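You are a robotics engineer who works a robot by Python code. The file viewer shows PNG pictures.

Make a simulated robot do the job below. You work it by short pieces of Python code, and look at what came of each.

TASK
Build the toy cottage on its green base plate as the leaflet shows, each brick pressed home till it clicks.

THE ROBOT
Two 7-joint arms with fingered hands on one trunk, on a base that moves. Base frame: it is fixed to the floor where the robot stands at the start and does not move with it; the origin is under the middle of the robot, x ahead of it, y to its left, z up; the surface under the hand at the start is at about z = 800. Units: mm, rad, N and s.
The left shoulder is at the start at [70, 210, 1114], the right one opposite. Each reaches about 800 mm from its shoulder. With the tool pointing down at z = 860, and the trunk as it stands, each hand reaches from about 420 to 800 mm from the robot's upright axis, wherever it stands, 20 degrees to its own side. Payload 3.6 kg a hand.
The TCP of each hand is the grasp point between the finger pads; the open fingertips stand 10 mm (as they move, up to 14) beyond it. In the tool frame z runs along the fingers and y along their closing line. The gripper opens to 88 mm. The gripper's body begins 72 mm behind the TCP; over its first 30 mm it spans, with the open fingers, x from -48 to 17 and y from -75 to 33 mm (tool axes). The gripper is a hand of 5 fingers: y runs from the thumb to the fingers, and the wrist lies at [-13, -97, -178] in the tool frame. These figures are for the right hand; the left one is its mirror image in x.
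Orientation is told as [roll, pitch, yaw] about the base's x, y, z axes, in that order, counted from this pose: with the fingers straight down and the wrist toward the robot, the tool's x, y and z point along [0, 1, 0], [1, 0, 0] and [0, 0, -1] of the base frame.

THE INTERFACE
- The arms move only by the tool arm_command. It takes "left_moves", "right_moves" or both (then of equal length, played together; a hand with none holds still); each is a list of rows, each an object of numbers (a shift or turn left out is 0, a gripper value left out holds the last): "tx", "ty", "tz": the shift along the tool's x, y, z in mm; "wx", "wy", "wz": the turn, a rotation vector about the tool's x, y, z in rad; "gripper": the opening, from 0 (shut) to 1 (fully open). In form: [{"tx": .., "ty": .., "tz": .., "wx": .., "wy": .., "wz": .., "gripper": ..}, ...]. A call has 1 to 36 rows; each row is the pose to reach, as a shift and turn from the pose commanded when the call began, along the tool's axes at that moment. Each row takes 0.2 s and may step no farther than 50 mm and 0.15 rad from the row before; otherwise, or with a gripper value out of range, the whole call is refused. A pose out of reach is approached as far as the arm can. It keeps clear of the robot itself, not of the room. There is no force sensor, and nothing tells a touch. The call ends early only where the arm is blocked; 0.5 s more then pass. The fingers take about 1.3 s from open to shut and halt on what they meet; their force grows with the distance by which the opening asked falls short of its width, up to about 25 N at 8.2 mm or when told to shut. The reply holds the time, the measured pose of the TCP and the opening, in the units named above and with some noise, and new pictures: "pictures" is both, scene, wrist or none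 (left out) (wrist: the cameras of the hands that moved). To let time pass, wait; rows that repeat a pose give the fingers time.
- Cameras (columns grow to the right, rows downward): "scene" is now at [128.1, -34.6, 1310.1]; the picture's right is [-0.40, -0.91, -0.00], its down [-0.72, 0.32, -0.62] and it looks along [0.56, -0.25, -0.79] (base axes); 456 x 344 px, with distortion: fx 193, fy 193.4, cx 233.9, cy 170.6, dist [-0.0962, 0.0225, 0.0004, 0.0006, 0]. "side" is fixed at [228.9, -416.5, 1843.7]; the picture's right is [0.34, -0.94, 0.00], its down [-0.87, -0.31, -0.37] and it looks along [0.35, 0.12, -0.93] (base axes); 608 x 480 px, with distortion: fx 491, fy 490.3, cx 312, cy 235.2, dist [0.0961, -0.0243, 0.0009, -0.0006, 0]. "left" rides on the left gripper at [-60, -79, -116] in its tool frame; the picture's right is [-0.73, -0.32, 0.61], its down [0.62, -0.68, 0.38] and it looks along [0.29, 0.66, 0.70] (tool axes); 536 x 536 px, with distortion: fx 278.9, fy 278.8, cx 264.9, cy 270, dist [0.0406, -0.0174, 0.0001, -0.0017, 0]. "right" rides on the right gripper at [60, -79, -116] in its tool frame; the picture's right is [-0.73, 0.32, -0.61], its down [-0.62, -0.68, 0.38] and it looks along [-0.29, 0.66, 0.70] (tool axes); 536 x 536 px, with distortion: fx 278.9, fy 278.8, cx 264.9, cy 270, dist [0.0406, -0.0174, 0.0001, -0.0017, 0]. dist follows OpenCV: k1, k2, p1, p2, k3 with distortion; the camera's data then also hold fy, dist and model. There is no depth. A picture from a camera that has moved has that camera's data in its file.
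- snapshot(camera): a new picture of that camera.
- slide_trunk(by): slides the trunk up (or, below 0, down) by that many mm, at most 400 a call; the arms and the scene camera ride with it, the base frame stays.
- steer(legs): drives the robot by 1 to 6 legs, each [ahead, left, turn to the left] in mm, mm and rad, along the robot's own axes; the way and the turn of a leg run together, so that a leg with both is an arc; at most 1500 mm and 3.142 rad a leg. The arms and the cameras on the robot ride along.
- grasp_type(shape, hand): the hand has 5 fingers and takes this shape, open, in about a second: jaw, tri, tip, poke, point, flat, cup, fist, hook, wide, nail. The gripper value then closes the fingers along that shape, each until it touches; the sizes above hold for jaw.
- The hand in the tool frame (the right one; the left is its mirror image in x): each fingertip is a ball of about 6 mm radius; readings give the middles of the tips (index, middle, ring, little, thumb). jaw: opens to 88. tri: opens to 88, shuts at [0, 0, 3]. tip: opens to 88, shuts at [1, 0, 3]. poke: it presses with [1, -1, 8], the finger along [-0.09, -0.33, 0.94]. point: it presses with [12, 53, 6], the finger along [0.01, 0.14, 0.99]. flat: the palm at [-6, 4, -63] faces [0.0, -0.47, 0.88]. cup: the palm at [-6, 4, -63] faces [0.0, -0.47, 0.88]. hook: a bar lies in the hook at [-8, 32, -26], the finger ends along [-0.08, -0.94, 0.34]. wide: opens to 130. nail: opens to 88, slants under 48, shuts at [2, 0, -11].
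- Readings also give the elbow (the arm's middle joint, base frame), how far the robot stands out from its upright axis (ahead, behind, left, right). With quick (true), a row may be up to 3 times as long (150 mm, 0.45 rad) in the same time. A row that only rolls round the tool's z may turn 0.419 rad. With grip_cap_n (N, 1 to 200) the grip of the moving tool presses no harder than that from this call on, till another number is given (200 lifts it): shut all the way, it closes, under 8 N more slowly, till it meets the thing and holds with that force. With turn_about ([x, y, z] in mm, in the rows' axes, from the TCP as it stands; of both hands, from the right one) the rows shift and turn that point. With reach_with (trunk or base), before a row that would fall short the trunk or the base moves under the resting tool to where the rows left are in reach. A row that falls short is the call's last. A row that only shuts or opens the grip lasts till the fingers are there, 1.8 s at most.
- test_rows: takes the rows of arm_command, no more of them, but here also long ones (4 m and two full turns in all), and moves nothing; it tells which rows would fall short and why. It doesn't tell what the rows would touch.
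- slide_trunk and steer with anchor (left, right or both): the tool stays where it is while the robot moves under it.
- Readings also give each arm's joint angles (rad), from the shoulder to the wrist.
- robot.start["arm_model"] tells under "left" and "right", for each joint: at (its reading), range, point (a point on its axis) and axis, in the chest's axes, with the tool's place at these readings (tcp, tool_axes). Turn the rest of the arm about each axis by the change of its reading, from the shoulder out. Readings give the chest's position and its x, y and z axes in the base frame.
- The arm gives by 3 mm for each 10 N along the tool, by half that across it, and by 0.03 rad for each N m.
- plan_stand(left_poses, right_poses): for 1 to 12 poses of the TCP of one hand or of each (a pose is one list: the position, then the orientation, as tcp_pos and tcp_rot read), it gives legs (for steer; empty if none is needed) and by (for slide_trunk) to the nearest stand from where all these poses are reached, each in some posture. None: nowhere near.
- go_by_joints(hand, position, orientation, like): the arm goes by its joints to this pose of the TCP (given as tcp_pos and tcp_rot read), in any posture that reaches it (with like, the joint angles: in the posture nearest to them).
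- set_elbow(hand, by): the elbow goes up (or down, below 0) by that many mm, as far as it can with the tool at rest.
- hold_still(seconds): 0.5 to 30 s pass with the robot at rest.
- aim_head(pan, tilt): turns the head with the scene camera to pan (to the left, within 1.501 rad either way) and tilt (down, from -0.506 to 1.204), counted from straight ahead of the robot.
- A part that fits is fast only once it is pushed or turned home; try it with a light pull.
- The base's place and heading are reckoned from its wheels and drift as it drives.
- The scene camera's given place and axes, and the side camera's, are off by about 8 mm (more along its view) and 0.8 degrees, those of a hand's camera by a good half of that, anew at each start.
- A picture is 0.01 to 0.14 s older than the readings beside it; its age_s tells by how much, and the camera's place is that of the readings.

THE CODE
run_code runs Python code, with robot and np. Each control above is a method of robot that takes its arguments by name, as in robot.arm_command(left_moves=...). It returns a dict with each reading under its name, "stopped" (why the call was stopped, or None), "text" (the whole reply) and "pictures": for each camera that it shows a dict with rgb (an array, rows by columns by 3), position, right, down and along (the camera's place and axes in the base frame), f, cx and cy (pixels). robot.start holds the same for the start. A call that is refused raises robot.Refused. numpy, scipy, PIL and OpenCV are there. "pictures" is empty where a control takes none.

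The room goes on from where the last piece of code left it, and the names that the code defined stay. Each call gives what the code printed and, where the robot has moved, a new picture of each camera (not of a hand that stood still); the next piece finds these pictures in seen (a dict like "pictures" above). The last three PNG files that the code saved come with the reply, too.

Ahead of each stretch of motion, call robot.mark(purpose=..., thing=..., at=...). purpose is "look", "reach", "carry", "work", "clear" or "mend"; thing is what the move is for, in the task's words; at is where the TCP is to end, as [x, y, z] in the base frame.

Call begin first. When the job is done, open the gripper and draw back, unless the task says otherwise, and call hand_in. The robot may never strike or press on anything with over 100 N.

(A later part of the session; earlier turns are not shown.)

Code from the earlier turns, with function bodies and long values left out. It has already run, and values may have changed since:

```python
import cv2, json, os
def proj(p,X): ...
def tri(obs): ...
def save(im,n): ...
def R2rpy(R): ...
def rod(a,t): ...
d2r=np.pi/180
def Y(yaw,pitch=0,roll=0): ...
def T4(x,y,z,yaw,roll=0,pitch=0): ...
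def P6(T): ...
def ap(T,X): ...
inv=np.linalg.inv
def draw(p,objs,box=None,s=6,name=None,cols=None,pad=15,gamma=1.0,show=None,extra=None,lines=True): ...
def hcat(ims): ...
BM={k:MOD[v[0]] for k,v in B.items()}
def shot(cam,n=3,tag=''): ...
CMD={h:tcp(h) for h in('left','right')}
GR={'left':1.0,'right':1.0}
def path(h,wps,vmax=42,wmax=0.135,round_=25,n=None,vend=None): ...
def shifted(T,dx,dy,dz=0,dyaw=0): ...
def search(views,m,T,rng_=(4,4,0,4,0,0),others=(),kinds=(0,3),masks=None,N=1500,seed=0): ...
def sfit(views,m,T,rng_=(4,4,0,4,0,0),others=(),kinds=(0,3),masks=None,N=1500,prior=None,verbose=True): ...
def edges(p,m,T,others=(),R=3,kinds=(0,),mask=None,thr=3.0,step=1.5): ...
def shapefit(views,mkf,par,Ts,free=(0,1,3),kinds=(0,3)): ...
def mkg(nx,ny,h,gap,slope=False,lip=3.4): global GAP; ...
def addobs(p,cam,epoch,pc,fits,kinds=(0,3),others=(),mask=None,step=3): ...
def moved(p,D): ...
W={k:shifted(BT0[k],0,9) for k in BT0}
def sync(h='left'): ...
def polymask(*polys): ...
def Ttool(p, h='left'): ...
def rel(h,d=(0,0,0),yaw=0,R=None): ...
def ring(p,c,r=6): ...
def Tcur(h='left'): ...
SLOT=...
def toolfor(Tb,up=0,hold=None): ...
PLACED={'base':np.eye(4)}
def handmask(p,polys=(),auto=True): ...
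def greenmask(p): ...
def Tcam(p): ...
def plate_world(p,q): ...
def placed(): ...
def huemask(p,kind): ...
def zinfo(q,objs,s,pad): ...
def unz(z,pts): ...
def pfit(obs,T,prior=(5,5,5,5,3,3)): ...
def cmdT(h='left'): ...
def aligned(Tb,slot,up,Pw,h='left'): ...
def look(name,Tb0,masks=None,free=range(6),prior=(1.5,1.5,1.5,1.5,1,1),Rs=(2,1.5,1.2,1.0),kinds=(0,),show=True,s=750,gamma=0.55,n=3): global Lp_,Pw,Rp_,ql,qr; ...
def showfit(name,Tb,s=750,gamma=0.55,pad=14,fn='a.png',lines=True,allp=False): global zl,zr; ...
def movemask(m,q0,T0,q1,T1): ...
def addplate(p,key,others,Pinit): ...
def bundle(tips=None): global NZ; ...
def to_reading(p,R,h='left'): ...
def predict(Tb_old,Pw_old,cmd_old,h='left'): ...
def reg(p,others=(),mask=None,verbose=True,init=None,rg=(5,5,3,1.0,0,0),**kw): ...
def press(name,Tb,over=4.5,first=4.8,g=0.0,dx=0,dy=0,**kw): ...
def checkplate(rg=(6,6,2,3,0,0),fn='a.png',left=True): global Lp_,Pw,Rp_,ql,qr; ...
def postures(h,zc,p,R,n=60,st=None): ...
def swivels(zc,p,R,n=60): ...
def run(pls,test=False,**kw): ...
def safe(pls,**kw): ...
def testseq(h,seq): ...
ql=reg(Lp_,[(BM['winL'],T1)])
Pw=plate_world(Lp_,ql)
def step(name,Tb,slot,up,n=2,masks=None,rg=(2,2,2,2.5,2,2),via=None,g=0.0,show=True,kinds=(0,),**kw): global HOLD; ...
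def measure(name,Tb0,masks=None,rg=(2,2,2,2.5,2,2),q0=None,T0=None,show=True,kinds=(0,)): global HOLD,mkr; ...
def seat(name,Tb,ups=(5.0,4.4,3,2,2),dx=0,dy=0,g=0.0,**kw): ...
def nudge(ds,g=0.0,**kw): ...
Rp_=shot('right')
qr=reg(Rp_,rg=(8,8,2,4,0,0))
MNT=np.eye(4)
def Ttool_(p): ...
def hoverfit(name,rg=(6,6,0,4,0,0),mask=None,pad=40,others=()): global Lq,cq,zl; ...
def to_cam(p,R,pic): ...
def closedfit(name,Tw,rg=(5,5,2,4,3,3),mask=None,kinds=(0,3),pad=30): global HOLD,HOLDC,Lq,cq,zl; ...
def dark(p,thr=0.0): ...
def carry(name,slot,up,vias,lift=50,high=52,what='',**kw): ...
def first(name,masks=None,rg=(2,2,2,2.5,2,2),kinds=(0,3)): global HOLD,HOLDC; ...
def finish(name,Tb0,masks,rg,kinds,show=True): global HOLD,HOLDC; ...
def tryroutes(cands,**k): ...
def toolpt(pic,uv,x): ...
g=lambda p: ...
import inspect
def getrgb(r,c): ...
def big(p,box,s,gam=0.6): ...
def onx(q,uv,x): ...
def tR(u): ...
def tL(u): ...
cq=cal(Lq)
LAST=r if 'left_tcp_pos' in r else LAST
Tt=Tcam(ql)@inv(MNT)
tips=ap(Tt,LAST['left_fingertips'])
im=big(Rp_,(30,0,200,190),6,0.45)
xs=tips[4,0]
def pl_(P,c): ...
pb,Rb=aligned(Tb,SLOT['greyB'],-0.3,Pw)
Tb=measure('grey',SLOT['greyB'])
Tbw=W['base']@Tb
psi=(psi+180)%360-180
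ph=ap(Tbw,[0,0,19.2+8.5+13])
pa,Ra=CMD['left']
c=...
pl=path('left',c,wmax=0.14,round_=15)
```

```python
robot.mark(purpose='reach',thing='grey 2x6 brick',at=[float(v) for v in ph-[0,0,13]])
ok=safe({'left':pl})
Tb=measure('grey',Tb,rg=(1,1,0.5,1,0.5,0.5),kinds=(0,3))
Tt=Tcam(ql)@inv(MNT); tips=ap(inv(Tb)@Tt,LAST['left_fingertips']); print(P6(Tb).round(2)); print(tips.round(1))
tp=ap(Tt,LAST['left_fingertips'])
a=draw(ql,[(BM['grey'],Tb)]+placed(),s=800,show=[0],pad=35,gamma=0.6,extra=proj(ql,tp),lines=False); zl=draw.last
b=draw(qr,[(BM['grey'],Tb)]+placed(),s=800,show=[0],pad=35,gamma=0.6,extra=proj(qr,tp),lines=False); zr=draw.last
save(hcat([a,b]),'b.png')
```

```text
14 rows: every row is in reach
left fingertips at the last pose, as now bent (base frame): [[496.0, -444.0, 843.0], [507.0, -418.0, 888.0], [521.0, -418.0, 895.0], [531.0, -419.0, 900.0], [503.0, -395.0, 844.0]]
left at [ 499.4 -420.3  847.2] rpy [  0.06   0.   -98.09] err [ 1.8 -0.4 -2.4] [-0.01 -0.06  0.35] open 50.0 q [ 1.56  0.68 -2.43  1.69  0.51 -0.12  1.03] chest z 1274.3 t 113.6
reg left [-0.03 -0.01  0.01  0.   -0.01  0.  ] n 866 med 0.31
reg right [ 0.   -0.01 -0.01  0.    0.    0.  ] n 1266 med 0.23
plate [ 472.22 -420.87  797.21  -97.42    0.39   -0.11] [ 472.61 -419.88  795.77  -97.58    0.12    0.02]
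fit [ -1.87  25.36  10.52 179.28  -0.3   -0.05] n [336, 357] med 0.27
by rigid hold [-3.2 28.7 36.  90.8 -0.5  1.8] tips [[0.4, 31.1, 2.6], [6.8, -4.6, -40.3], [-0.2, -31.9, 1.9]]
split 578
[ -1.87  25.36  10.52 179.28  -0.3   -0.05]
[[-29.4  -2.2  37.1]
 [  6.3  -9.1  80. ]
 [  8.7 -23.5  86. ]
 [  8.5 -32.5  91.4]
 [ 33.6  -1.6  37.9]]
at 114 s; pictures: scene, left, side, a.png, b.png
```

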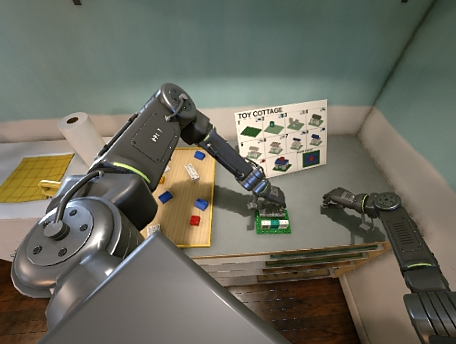

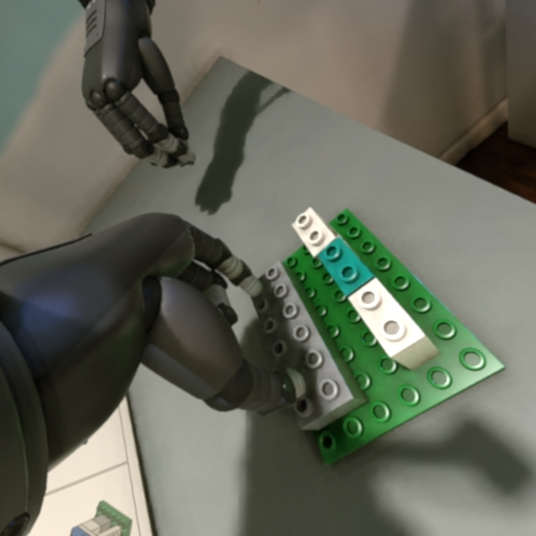

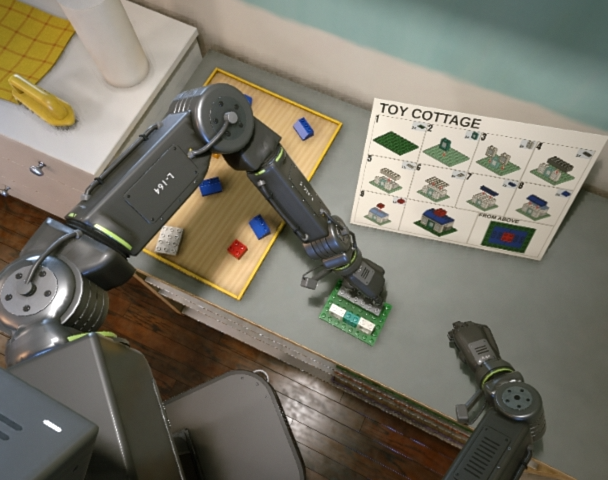

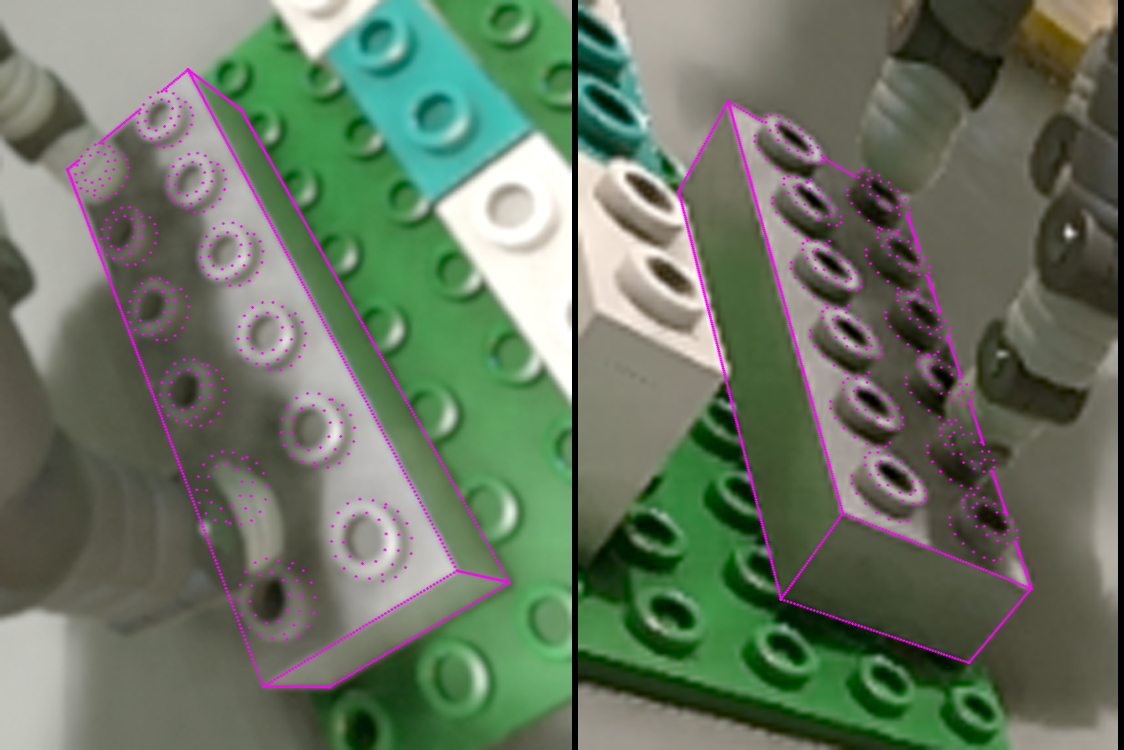

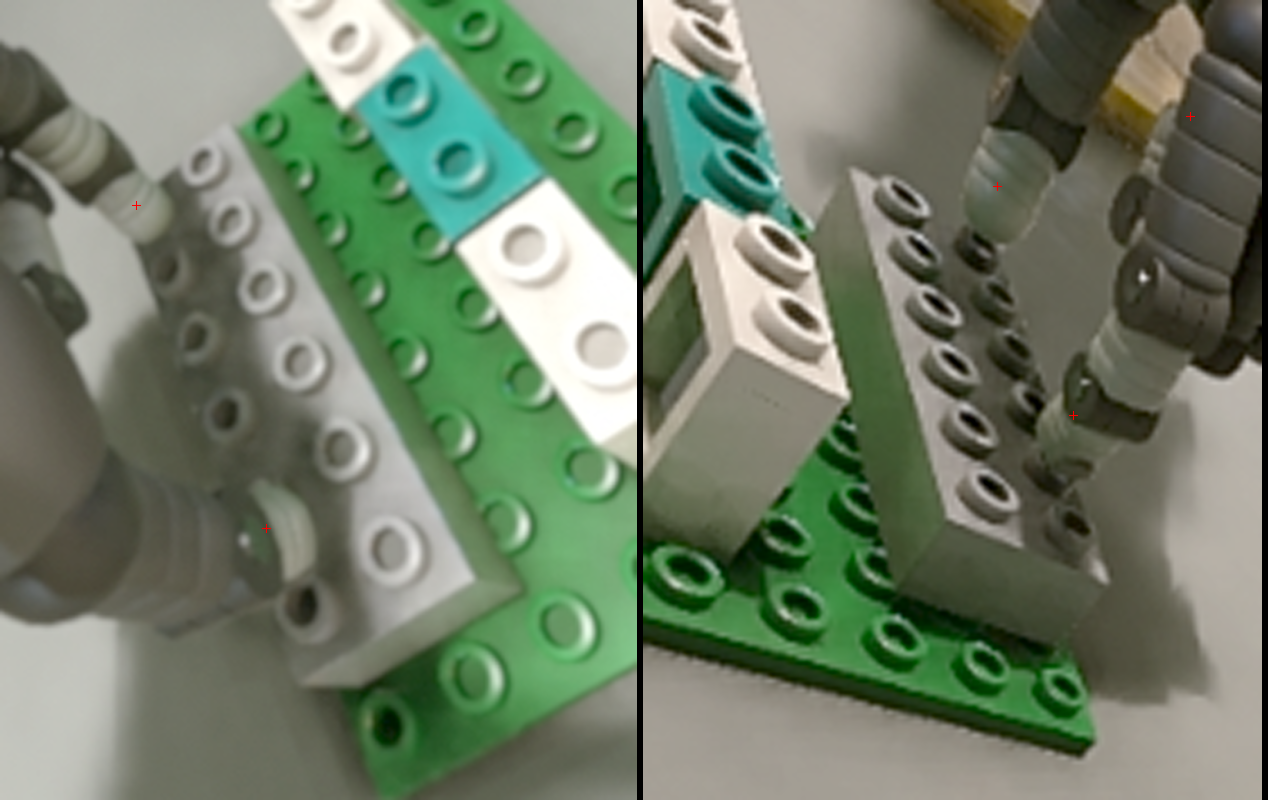

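```python
print(zl,zr,a.shape)
sp=a.shape[1]+6
for n,ul,ur in [('index',(143,215),(1068,445)),('thumb',(275,535),(998,212))]:
    X,e=tri([(ql,unz(zl,np.array([ul],float))[0]),(qr,unz(zr,np.array([[ur[0]-sp,ur[1]]],float))[0])])
    print(n,ap(inv(Tb),X).round(1),ap(inv(Tt),X).round(1),e)
print(P6(MNT).round(2), P6(Tt).round(1), P6(inv(Pw)@Tcur()).round(1))
```

```text
(211, 224, 3.3333333333333335) (68, 52, 4.519774011299435) (800, 637, 3)
index [-30.8  -3.9  32.1] [ 2.2 32.5  7.6] [array([ 0.3, -0.1]), array([0.2, 0. ])]
thumb [33.2 -3.6 33.4] [  1.8 -31.5   6.3] [array([-1.1,  0.2]), array([-0.6, -0.1])]
[ -60.61  -77.94 -115.66 -156.5    29.24  -37.01] [  -3.5   27.    50.3   89.2 -179.9    0.3] [  -4.    27.2   49.8   89.3 -179.9    0.3]
at 114 s; pictures: none, as the robot has not moved
```

```python
TIPOFF=np.array([1.9,1.2,4.5])
def tipsP(): return ap(Tcam(ql)@inv(MNT),np.array(LAST['left_fingertips'])+TIPOFF)
def mv(ds,g=None,**kw):
    p0_,R0_=CMD['left']; pl=[]
    for i,d in enumerate(ds):
        gg=GR['left'] if g is None else (g[i] if isinstance(g,(list,tuple)) else g)
        pl.append((p0_+Pw[:3,:3]@np.array(d[:3],float),rod([0,0,1],(d[3] if len(d)>3 else 0)*d2r)@R0_,gg))
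    return safe({'left':pl},**kw)
g1=GR['left']
ok=mv([(1.0,-3.8,-3.0),(1.0,-3.8,-6.0),(1.0,-3.8,-7.3),(1.0,-3.8,-7.3)],g=[g1,g1,g1,44/88],grip_cap_n=3)
Tb=measure('grey',Tb,rg=(2,2,0.7,1.5,0.7,0.7),kinds=(0,3))
print(P6(Tb).round(2)); print(ap(inv(Tb),tipsP())[[0,4]].round(1))
```

```text
4 rows: every row is in reach
left fingertips at the last pose, as now bent (base frame): [[491.0, -452.0, 836.0], [503.0, -418.0, 879.0], [517.0, -418.0, 886.0], [526.0, -418.0, 891.0], [501.0, -389.0, 837.0]]
left at [ 496.1 -419.3  839.6] rpy [  0.11   0.   -98.03] err [ 2.3  1.1 -2.6] [-0.02 -0.11  0.4 ] open 42.4 q [ 1.52  0.68 -2.4   1.68  0.5  -0.13  1.03] chest z 1274.3 t 115.3
reg left [ 0.01  0.02 -0.   -0.01  0.    0.  ] n 828 med 0.31
reg right [-0.02  0.   -0.   -0.   -0.   -0.  ] n 1258 med 0.22
plate [ 472.38 -419.88  796.4   -97.42   -0.03    0.12] [ 472.54 -419.92  795.73  -97.58    0.12    0.04]
fit [ -2.43  24.48  10.5  179.66  -0.21   0.14] n [339, 329] med 0.23
by rigid hold [ -1.5  21.9   3.9 179.3  -0.8   0.2] tips [[0.4, 27.3, 3.4], [7.1, -2.9, -43.1], [-0.2, -26.6, 1.5]]
split 568
[ -2.43  24.48  10.5  179.66  -0.21   0.14]
[[-27.4  -0.1  24.6]
 [ 26.5   0.2  26.6]]
at 115 s; pictures: scene, left, side, a.png
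```

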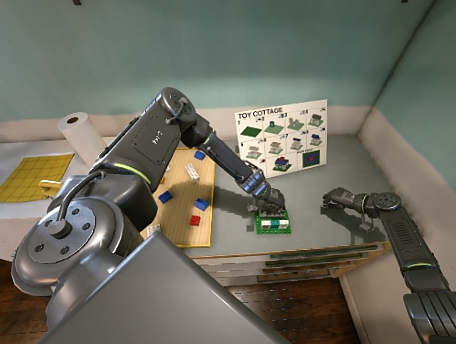

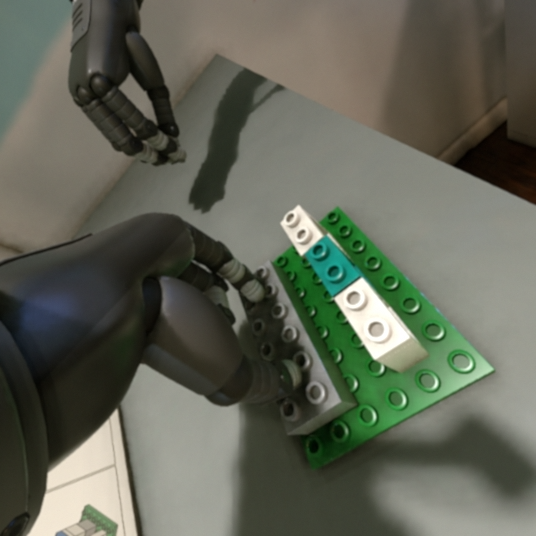

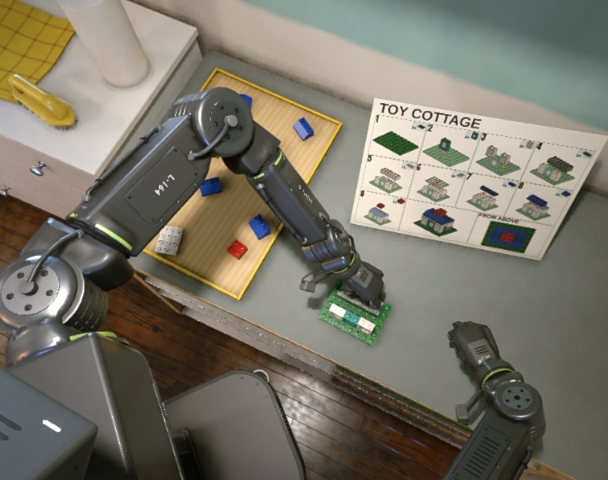

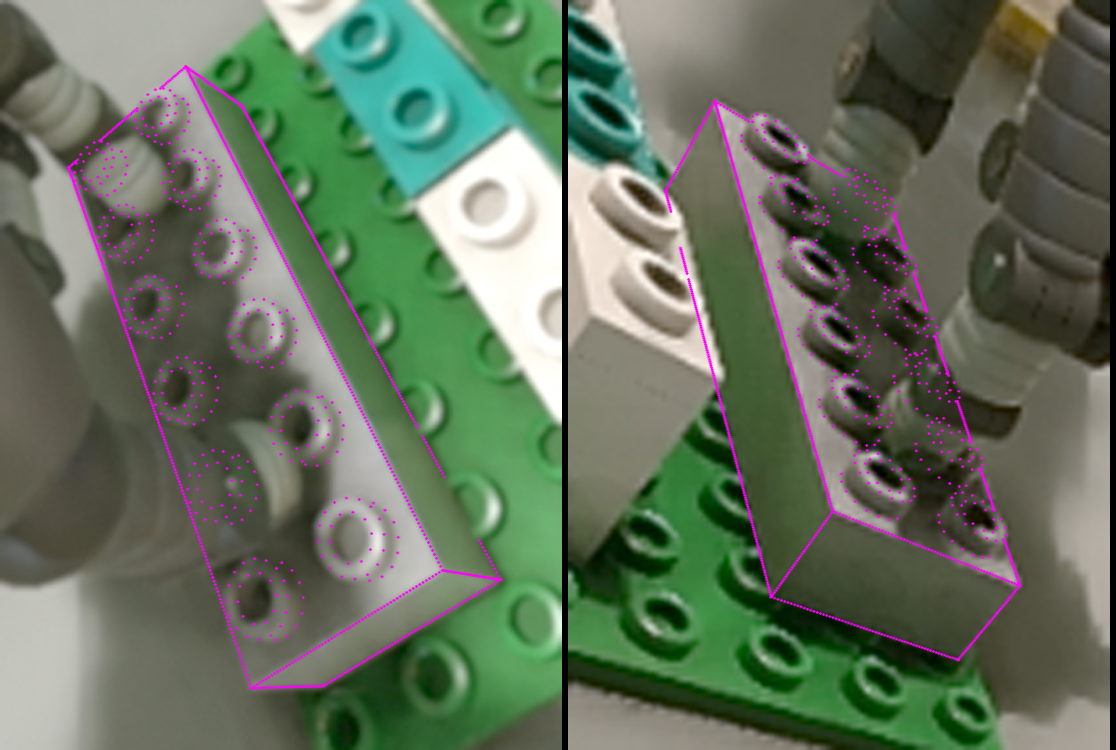

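```python
robot.mark(purpose='work',thing='grey 2x6 brick',at=[float(v) for v in CMD['left'][0]+Pw[:3,:3]@[2.4,-8.5,-4]])
ok=mv([(1.2,-3.2,0,0.15),(2.2,-6.0,0,0.3),(2.2,-6.0,0,0.3)])
Tb=measure('grey',shifted(Tb,1.1,-3),rg=(3,4,0.7,2,0.7,0.7),kinds=(0,3))
print(P6(Tb).round(2)); print(ap(inv(Tb),tipsP())[[0,4]].round(1))
```

```text
3 rows: every row is in reach
left fingertips at the last pose, as now bent (base frame): [[486.0, -449.0, 836.0], [497.0, -420.0, 882.0], [511.0, -419.0, 889.0], [521.0, -419.0, 894.0], [493.0, -395.0, 837.0]]
left at [ 488.7 -420.2  839.3] rpy [  0.11   0.11 -98.03] err [ 1.2  1.7 -2.9] [ 0.1  -0.13  0.1 ] open 42.4 q [ 1.52  0.68 -2.39  1.69  0.49 -0.16  1.03] chest z 1274.3 t 116.2
reg left [-0.06 -0.06  0.01  0.02 -0.02  0.  ] n 803 med 0.4
reg right [ 0.01 -0.01  0.    0.    0.    0.  ] n 1221 med 0.21
plate [ 473.84 -421.33  797.03  -97.38    0.18   -0.43] [ 472.53 -419.94  795.75  -97.58    0.12    0.05]
fit [ -0.66  18.65  10.76 179.45  -0.74   0.03] n [343, 301] med 0.27
by rigid hold [ -1.8  15.7   9.5 179.6  -0.   -0.5] tips [[0.4, 27.3, 3.4], [6.2, -3.0, -41.0], [-0.3, -28.1, 1.7]]
split 565
[ -0.66  18.65  10.76 179.45  -0.74   0.03]
[[-28.2  -0.5  23.6]
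 [ 27.1  -0.   25.8]]
at 116 s; pictures: scene, left, side, a.png
```

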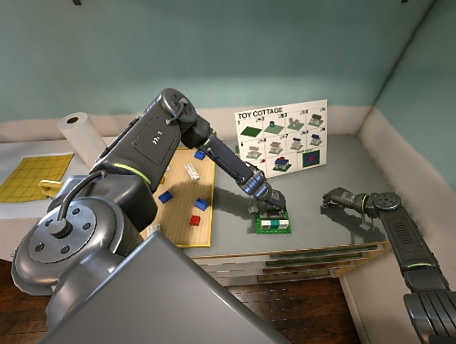

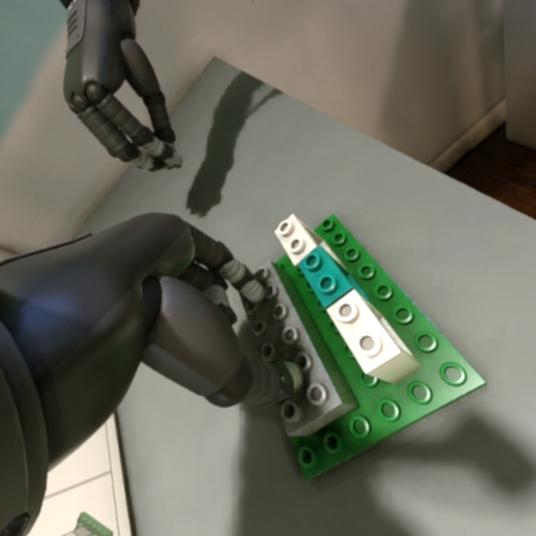

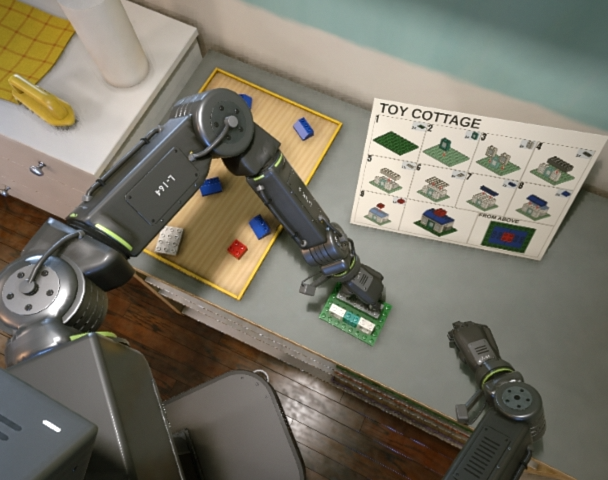

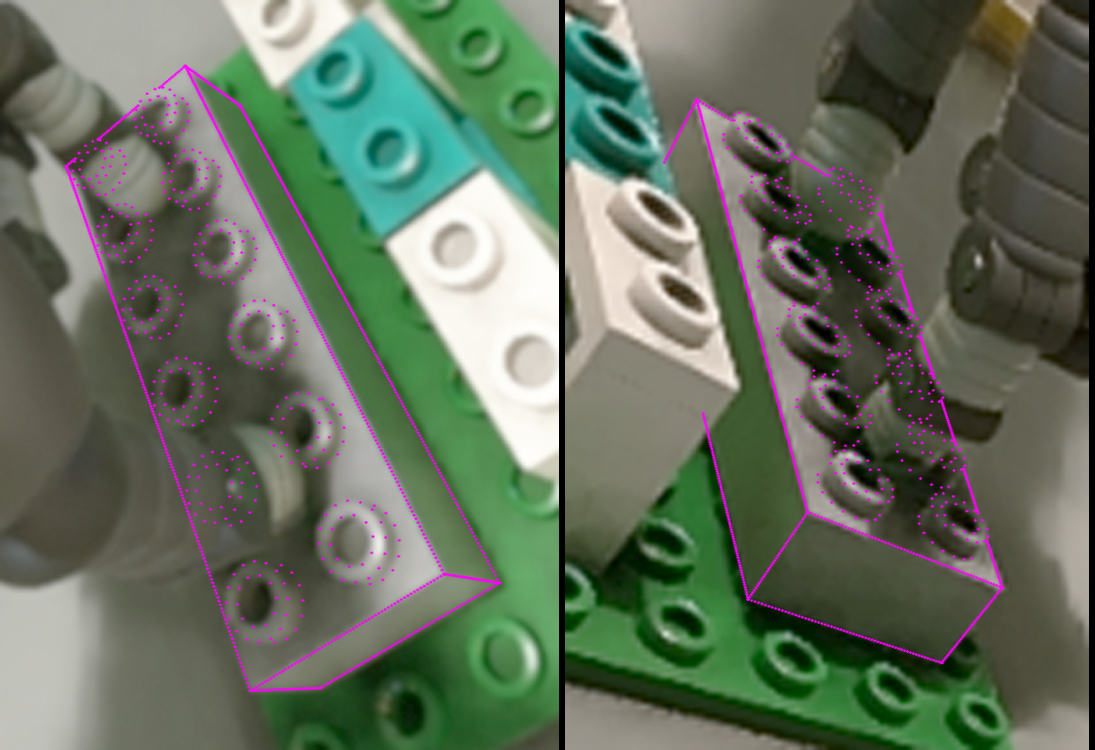

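```python
ok=mv([(0.7,-2.65,0,0.5),(0.7,-2.65,0,0.5)])
Tb=measure('grey',shifted(Tb,0.6,-2.6),rg=(1.5,1.5,1.5,1.5,0.7,0.7),kinds=(0,3))
print(P6(Tb).round(2)); print(ap(inv(Tb),tipsP())[[0,4]].round(1))
```

```text
2 rows: every row is in reach
left fingertips at the last pose, as now bent (base frame): [[483.0, -449.0, 836.0], [494.0, -420.0, 880.0], [508.0, -419.0, 887.0], [517.0, -419.0, 892.0], [491.0, -394.0, 837.0]]
left at [ 487.1 -422.1  838.6] rpy [  0.06   0.11 -97.57] err [ 2.3  0.1 -3.6] [ 0.11 -0.07  0.06] open 43.3 q [ 1.5   0.69 -2.37  1.7   0.48 -0.18  1.03] chest z 1274.3 t 117.1
reg left [ 0.03  0.02 -0.02 -0.01  0.01  0.  ] n 826 med 0.41
reg right [-0. -0.  0.  0.  0. -0.] n 1219 med 0.22
plate [ 472.2  -420.6   795.6   -97.3    -0.04    0.16] [ 472.35 -419.63  795.76  -97.55    0.1     0.05]
fit [   0.14   15.56    9.81 -180.02    0.16    0.08] n [349, 292] med 0.29
by rigid hold [  1.8  19.   11.6 179.8  -0.9   0.6] tips [[-0.5, 26.7, 3.0], [6.2, -2.7, -40.2], [-0.3, -28.1, 1.7]]
split 568
[  0.14  15.56   9.81 179.98   0.16   0.08]
[[-26.9   0.3  25.1]
 [ 27.9  -0.1  26.4]]
at 117 s; pictures: scene, side, a.png
```

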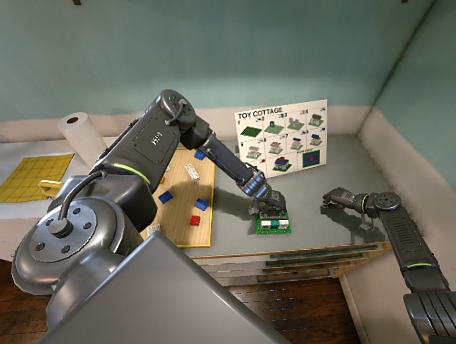

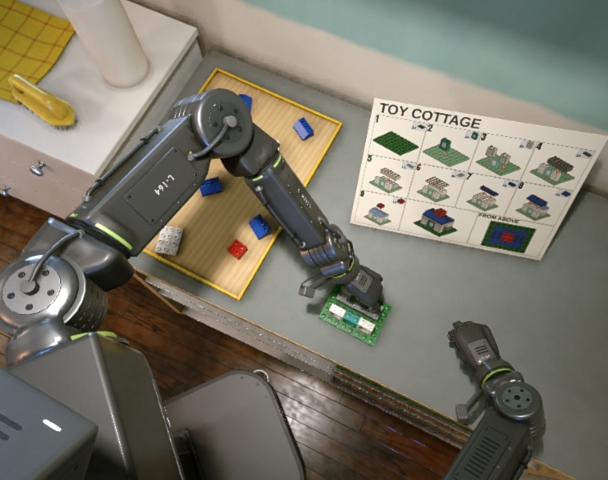

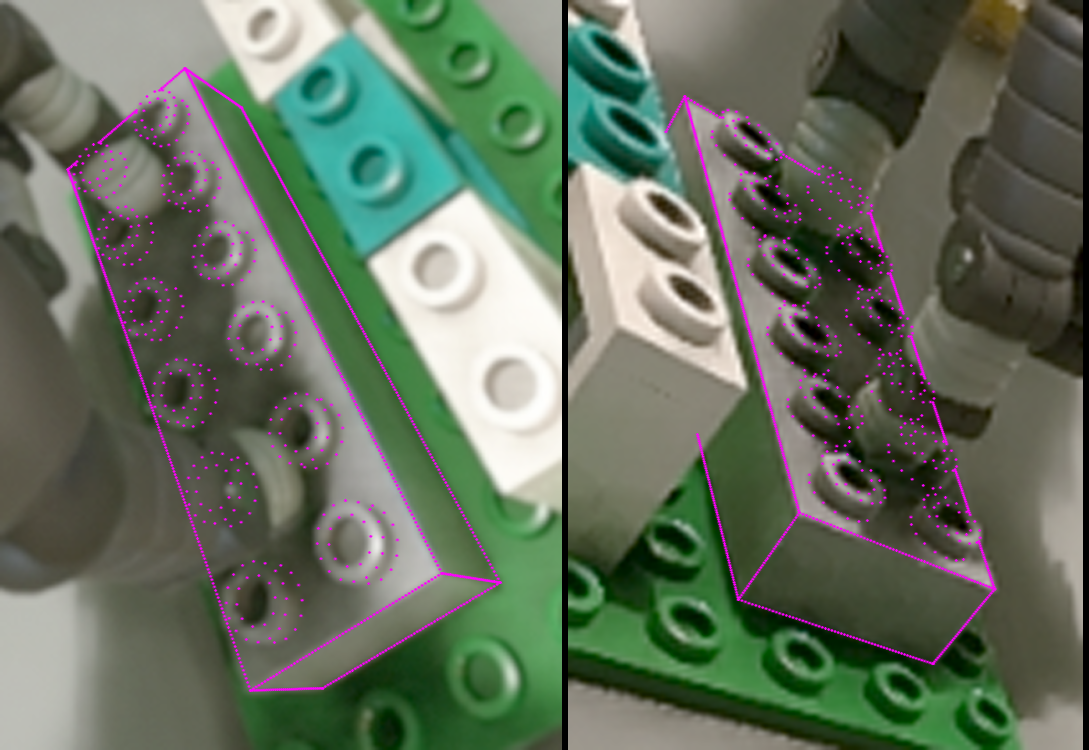

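```python
ok=mv([(0,0.1,-3),(0,0.1,-7),(0,0.1,-10),(0,0.1,-10)])
Tb=measure('grey',T4(0,16,7.5,180),rg=(1,1,2.5,1,1,1.5),kinds=(0,3))
print(P6(Tb).round(2)); print(ap(inv(Tb),tipsP())[[0,4]].round(1))
```

```text
4 rows: every row is in reach
left fingertips at the last pose, as now bent (base frame): [[483.0, -449.0, 826.0], [494.0, -420.0, 869.0], [509.0, -419.0, 877.0], [518.0, -419.0, 882.0], [491.0, -394.0, 827.0]]
left at [ 486.5 -422.8  837.8] rpy [  0.06  -0.17 -97.69] err [ 1.6 -0.6  5.6] [-0.18 -0.03 -0.05] open 42.6 q [ 1.49  0.67 -2.37  1.68  0.49 -0.17  1.03] chest z 1274.6 t 118.1
reg left [ 0.   -0.03 -0.09  0.01  0.01  0.02] n 838 med 0.39
reg right [-0.01  0.01  0.   -0.   -0.   -0.  ] n 1202 med 0.21
plate [ 472.7  -420.26  796.68  -97.51   -0.02    0.14] [ 471.33 -419.03  795.53  -97.45    0.01   -0.05]
fit [  0.1   15.6    9.25 179.91  -1.51   0.08] n [360, 279] med 0.26
by rigid hold [   1.4   14.6    7.9 -179.9    0.2    0.4] tips [[-0.7, 25.7, 3.4], [6.2, -2.7, -40.2], [0.0, -30.0, 1.7]]
split 560
[  0.1   15.6    9.25 179.91  -1.51   0.08]
[[-27.8   0.5  24. ]
 [ 27.9  -0.4  25.5]]
at 118 s; pictures: scene, side, a.png
```

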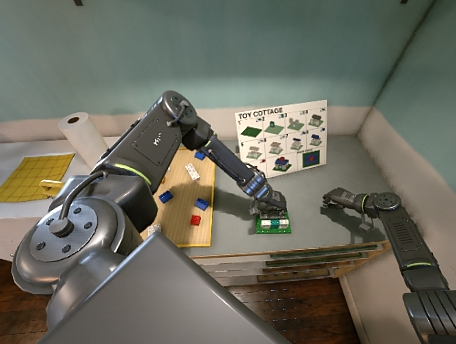

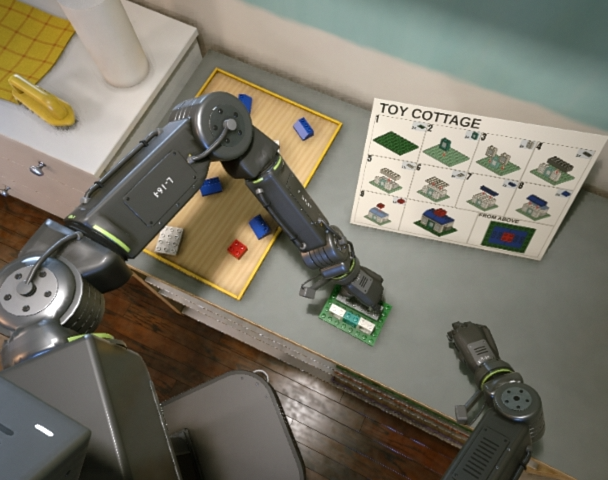

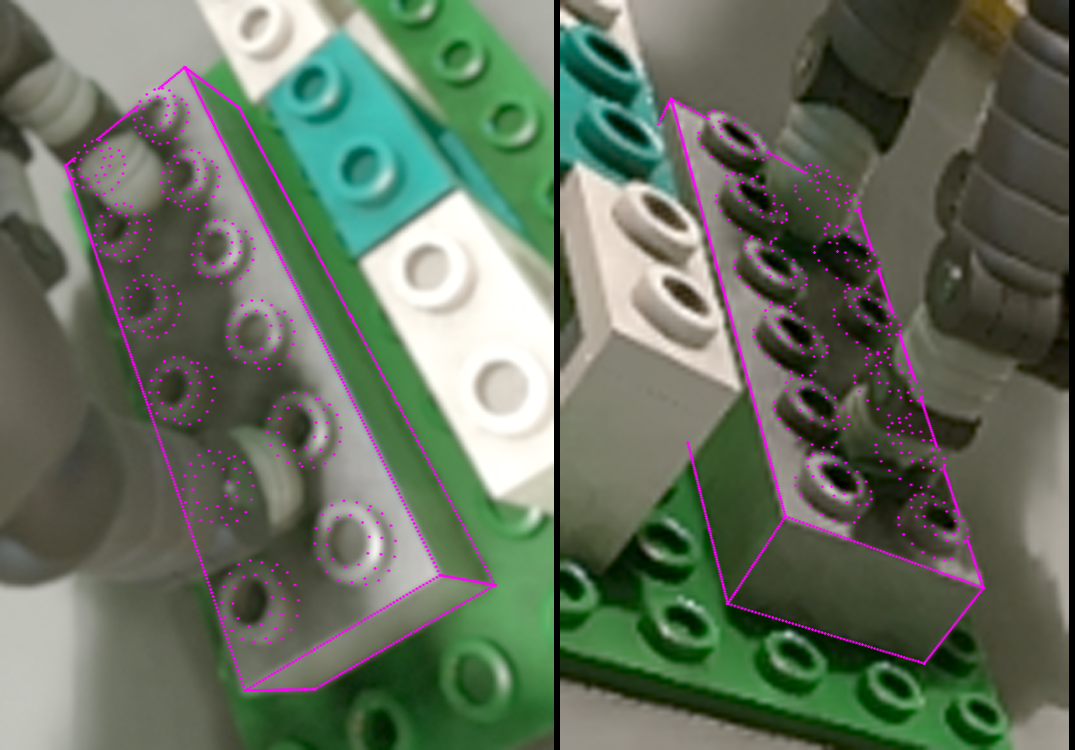

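```python
ok=mv([(0,0.4,-3),(0,0.4,-6),(0,0.4,-6)])
Tb=measure('grey',T4(0,16,7.5,180),rg=(1,1,2.5,1,1.5,1.5),kinds=(0,3))
print(P6(Tb).round(2)); print(ap(inv(Tb),tipsP())[[0,4]].round(1))
```

```text
3 rows: every row is in reach
left fingertips at the last pose, as now bent (base frame): [[484.0, -448.0, 820.0], [495.0, -420.0, 863.0], [509.0, -419.0, 871.0], [518.0, -419.0, 876.0], [491.0, -392.0, 821.0]]
left at [ 486.6 -424.2  835. ] rpy [  0.17  -0.17 -97.69] err [ 1.3 -2.   8.8] [-0.19 -0.15 -0.05] open 42.9 q [ 1.48  0.67 -2.36  1.67  0.49 -0.16  1.03] chest z 1274.1 t 118.8
reg left [ 0.    0.   -0.01 -0.    0.    0.  ] n 906 med 0.38
reg right [ 0.02 -0.01  0.    0.    0.    0.  ] n 1213 med 0.22
plate [ 473.16 -420.74  795.86  -97.41    0.01    0.13] [ 471.44 -419.46  796.46  -97.45    0.11    0.04]
fit [ -0.03  16.11   7.18 180.    -3.07  -0.08] n [328, 265] med 0.23
by rigid hold [  1.1  15.4   7.3 179.8  -1.6   0.1] tips [[-0.1, 27.2, 2.9], [6.2, -2.7, -40.2], [0.0, -30.0, 1.7]]
split 563
[ -0.03  16.11   7.18 180.    -3.07  -0.08]
[[-29.5  -0.3  24.4]
 [ 27.7  -0.5  25.4]]
at 119 s; pictures: scene, side, a.png
```

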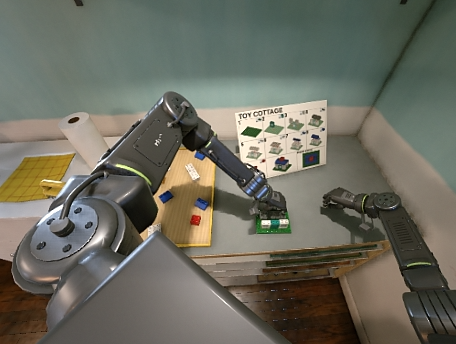

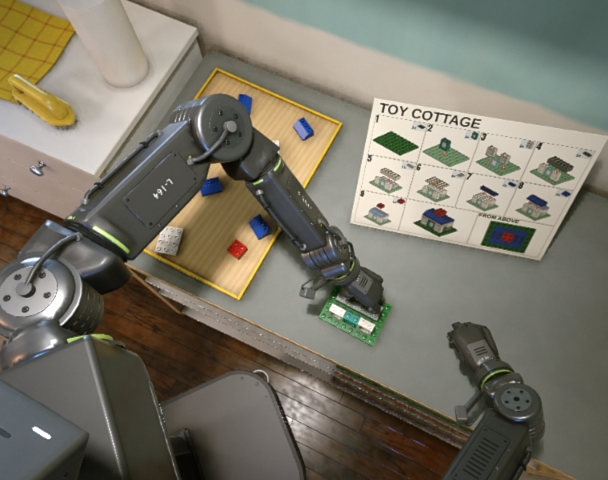

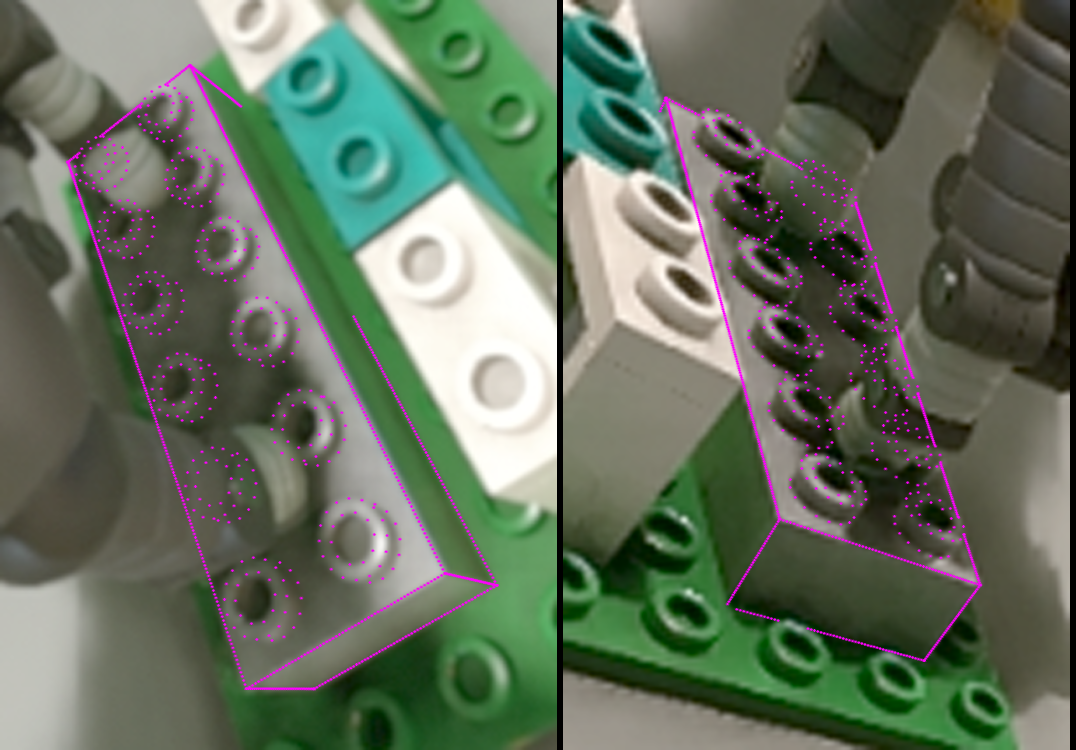

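```python
ok=mv([(0,1.2,-2.5),(0,1.8,-4.5),(0,1.8,-4.5)])
Tb=measure('grey',T4(0,16,6.8,180,-1.5),rg=(1,1,1.5,1,2,1.5),kinds=(0,3))
print(P6(Tb).round(2)); print(ap(inv(Tb),tipsP())[[0,4]].round(1))
```

```text
3 rows: every row is in reach
left fingertips at the last pose, as now bent (base frame): [[485.0, -448.0, 815.0], [497.0, -420.0, 858.0], [511.0, -419.0, 866.0], [520.0, -420.0, 872.0], [493.0, -393.0, 817.0]]
left at [ 487.4 -423.   834.5] rpy [  0.06   0.   -97.75] err [ 0.3 -0.5 12.8] [-0.01 -0.06 -0.11] open 42.9 q [ 1.49  0.66 -2.37  1.65  0.5  -0.15  1.03] chest z 1273.6 t 119.5
reg left [ 0.01  0.01 -0.   -0.    0.   -0.  ] n 838 med 0.4
reg right [ 0.01 -0.01  0.01  0.    0.    0.  ] n 1196 med 0.2
plate [ 472.39 -421.34  796.08  -97.36   -0.08    0.14] [ 472.71 -418.87  795.52  -97.47    0.14    0.03]
fit [  0.13  16.04   6.39 179.95  -0.48  -0.02] n [292, 265] med 0.22
by rigid hold [ -2.1  17.4   6.5 179.9  -3.   -0.2] tips [[-1.5, 25.3, 1.6], [6.2, -2.7, -40.2], [0.5, -31.1, 1.5]]
split 564
[  0.13  16.04   6.39 179.95  -0.48  -0.02]
[[-28.5   1.   25.4]
 [ 27.9  -1.2  25.3]]
at 120 s; pictures: scene, side, a.png
```

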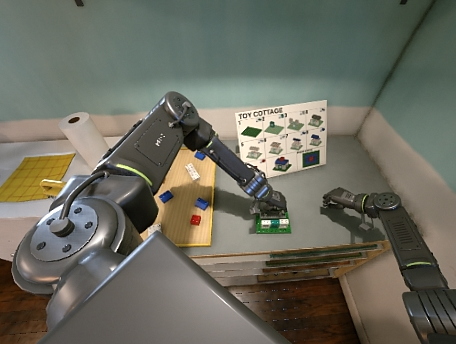

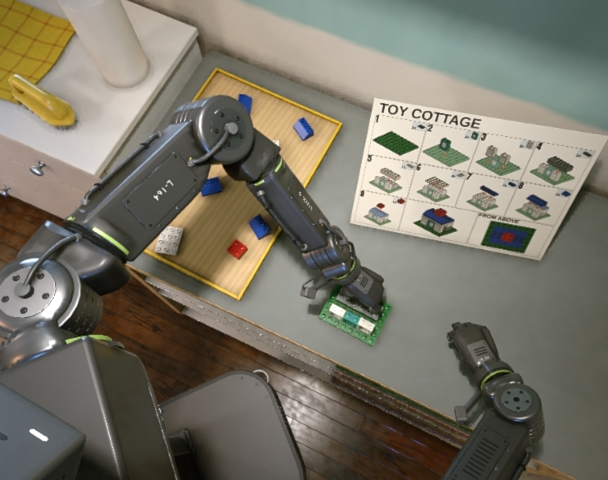

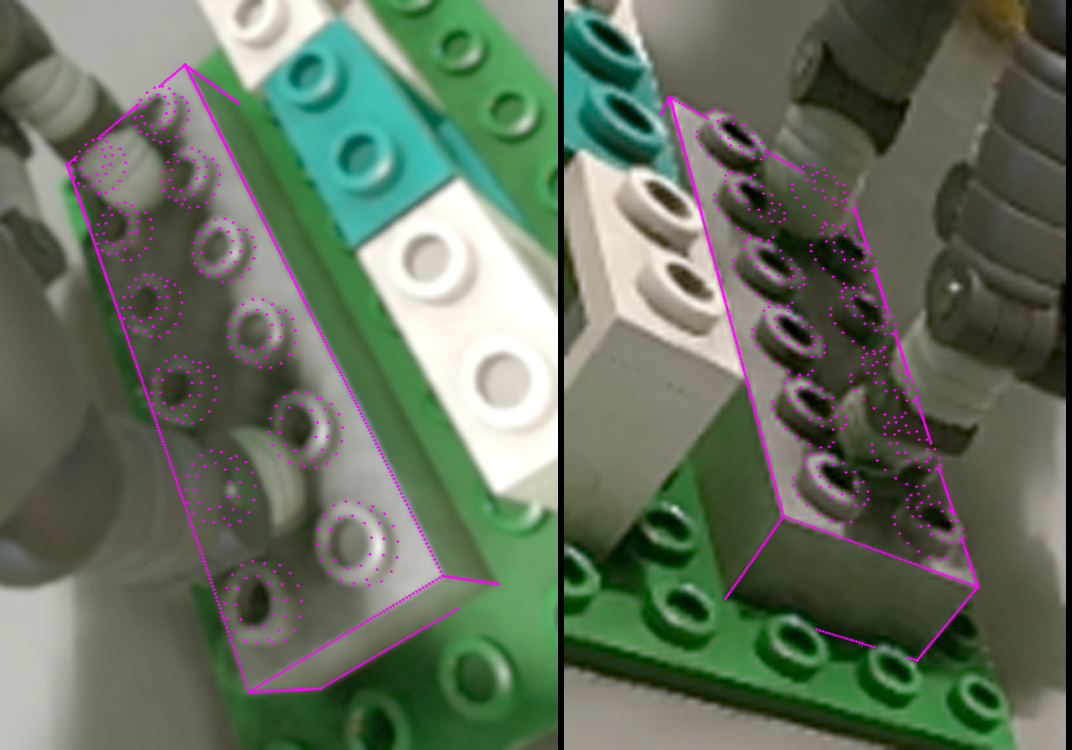

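```python
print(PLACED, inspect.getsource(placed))
pa,Ra=CMD['left']; w0=W['white'][:3,3]; pw=P6(W['white'])[3]-90
c=[(pa+[0,0,62],Ra,46/88),(w0+[-25,-50,75],Y(pw-5),48/88),(w0+[0,0,50],Y(pw),48/88)]
tryroutes([c,c+[(w0+[0,0,19],Y(pw))]])
```

```text
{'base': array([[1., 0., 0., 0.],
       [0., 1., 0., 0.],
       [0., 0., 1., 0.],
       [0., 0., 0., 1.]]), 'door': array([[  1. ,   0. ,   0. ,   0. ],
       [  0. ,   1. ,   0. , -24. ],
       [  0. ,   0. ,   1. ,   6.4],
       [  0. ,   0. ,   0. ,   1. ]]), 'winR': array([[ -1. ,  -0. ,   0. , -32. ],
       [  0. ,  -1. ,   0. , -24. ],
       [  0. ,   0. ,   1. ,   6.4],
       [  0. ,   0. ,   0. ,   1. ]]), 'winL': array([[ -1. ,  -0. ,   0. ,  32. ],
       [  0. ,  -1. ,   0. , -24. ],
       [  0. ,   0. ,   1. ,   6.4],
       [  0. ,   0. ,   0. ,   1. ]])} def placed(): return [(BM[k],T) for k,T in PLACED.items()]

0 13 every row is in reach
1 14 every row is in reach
at 120 s; pictures: scene, side
```

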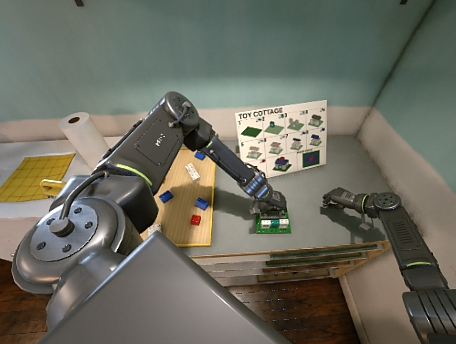

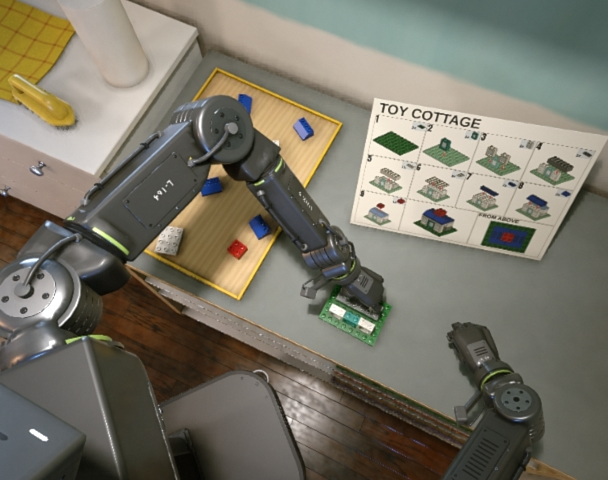

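```python
robot.mark(purpose='reach',thing='white 2x6 brick',at=[float(v) for v in w0+[0,0,19]])
c=[(pa+[0,0,70],Ra,46/88),(w0+[-25,-50,80],Y(pw-5),48/88),(w0+[0,0,50],Y(pw),48/88)]
pl=path('left',c,round_=18); pl=[(pa+[0,0,12],Ra,GR['left'])]+pl
ok=safe({'left':pl})
Rp_=shot('right'); qr=reg(Rp_,[(BM['grey'],SLOT['grey'])]); print(P6(plate_world(Rp_,qr)).round(2))
Tb=sfit([qr],BM['grey'],SLOT['grey'],(0,0,2,0,2,1),others=placed(),kinds=(0,3)); 
draw(qr,[(BM['grey'],SLOT['grey'])]+placed(),s=900,gamma=0.6,pad=14,show=[0],name='b.png')
PLACED['grey']=SLOT['grey']
Tw=hoverfit('white'); Tw2=sfit([cq],BM['white'],Tw,(2,2,3,1,0,0),N=2000)
```

```text
14 rows: every row is in reach
left fingertips at the last pose, as now bent (base frame): [[759.0, -140.0, 848.0], [755.0, -111.0, 890.0], [766.0, -103.0, 898.0], [774.0, -98.0, 903.0], [737.0, -88.0, 848.0]]
left at [ 749.2 -115.6  851.6] rpy [  0.17   0.   -66.  ] err [0.8 1.5 0.1] [ 0.07 -0.16  0.14] open 47.9 q [ 0.97  1.34 -1.72  1.14  2.68 -0.46 -1.37] chest z 1278.4 t 123.6
reg right [ 0.02 -0.03 -0.03  0.01 -0.    0.  ] n 1216 med 0.24
[ 473.1  -419.82  796.78  -97.41    0.06    0.13]
fit [ 0.   16.    6.4   0.    0.58  0.03] n [274] med 0.25
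fit [ 749.25 -119.97  801.55   23.58    0.      0.  ] n [320] med 0.28
expected [ 748.4 -117.1  801.5   23.9    0.     0. ]
fit [ 748.82 -119.56  802.56   23.72    0.      0.  ] n [315] med 0.23
at 124 s; pictures: scene, right, left, side, b.png, a.png
```

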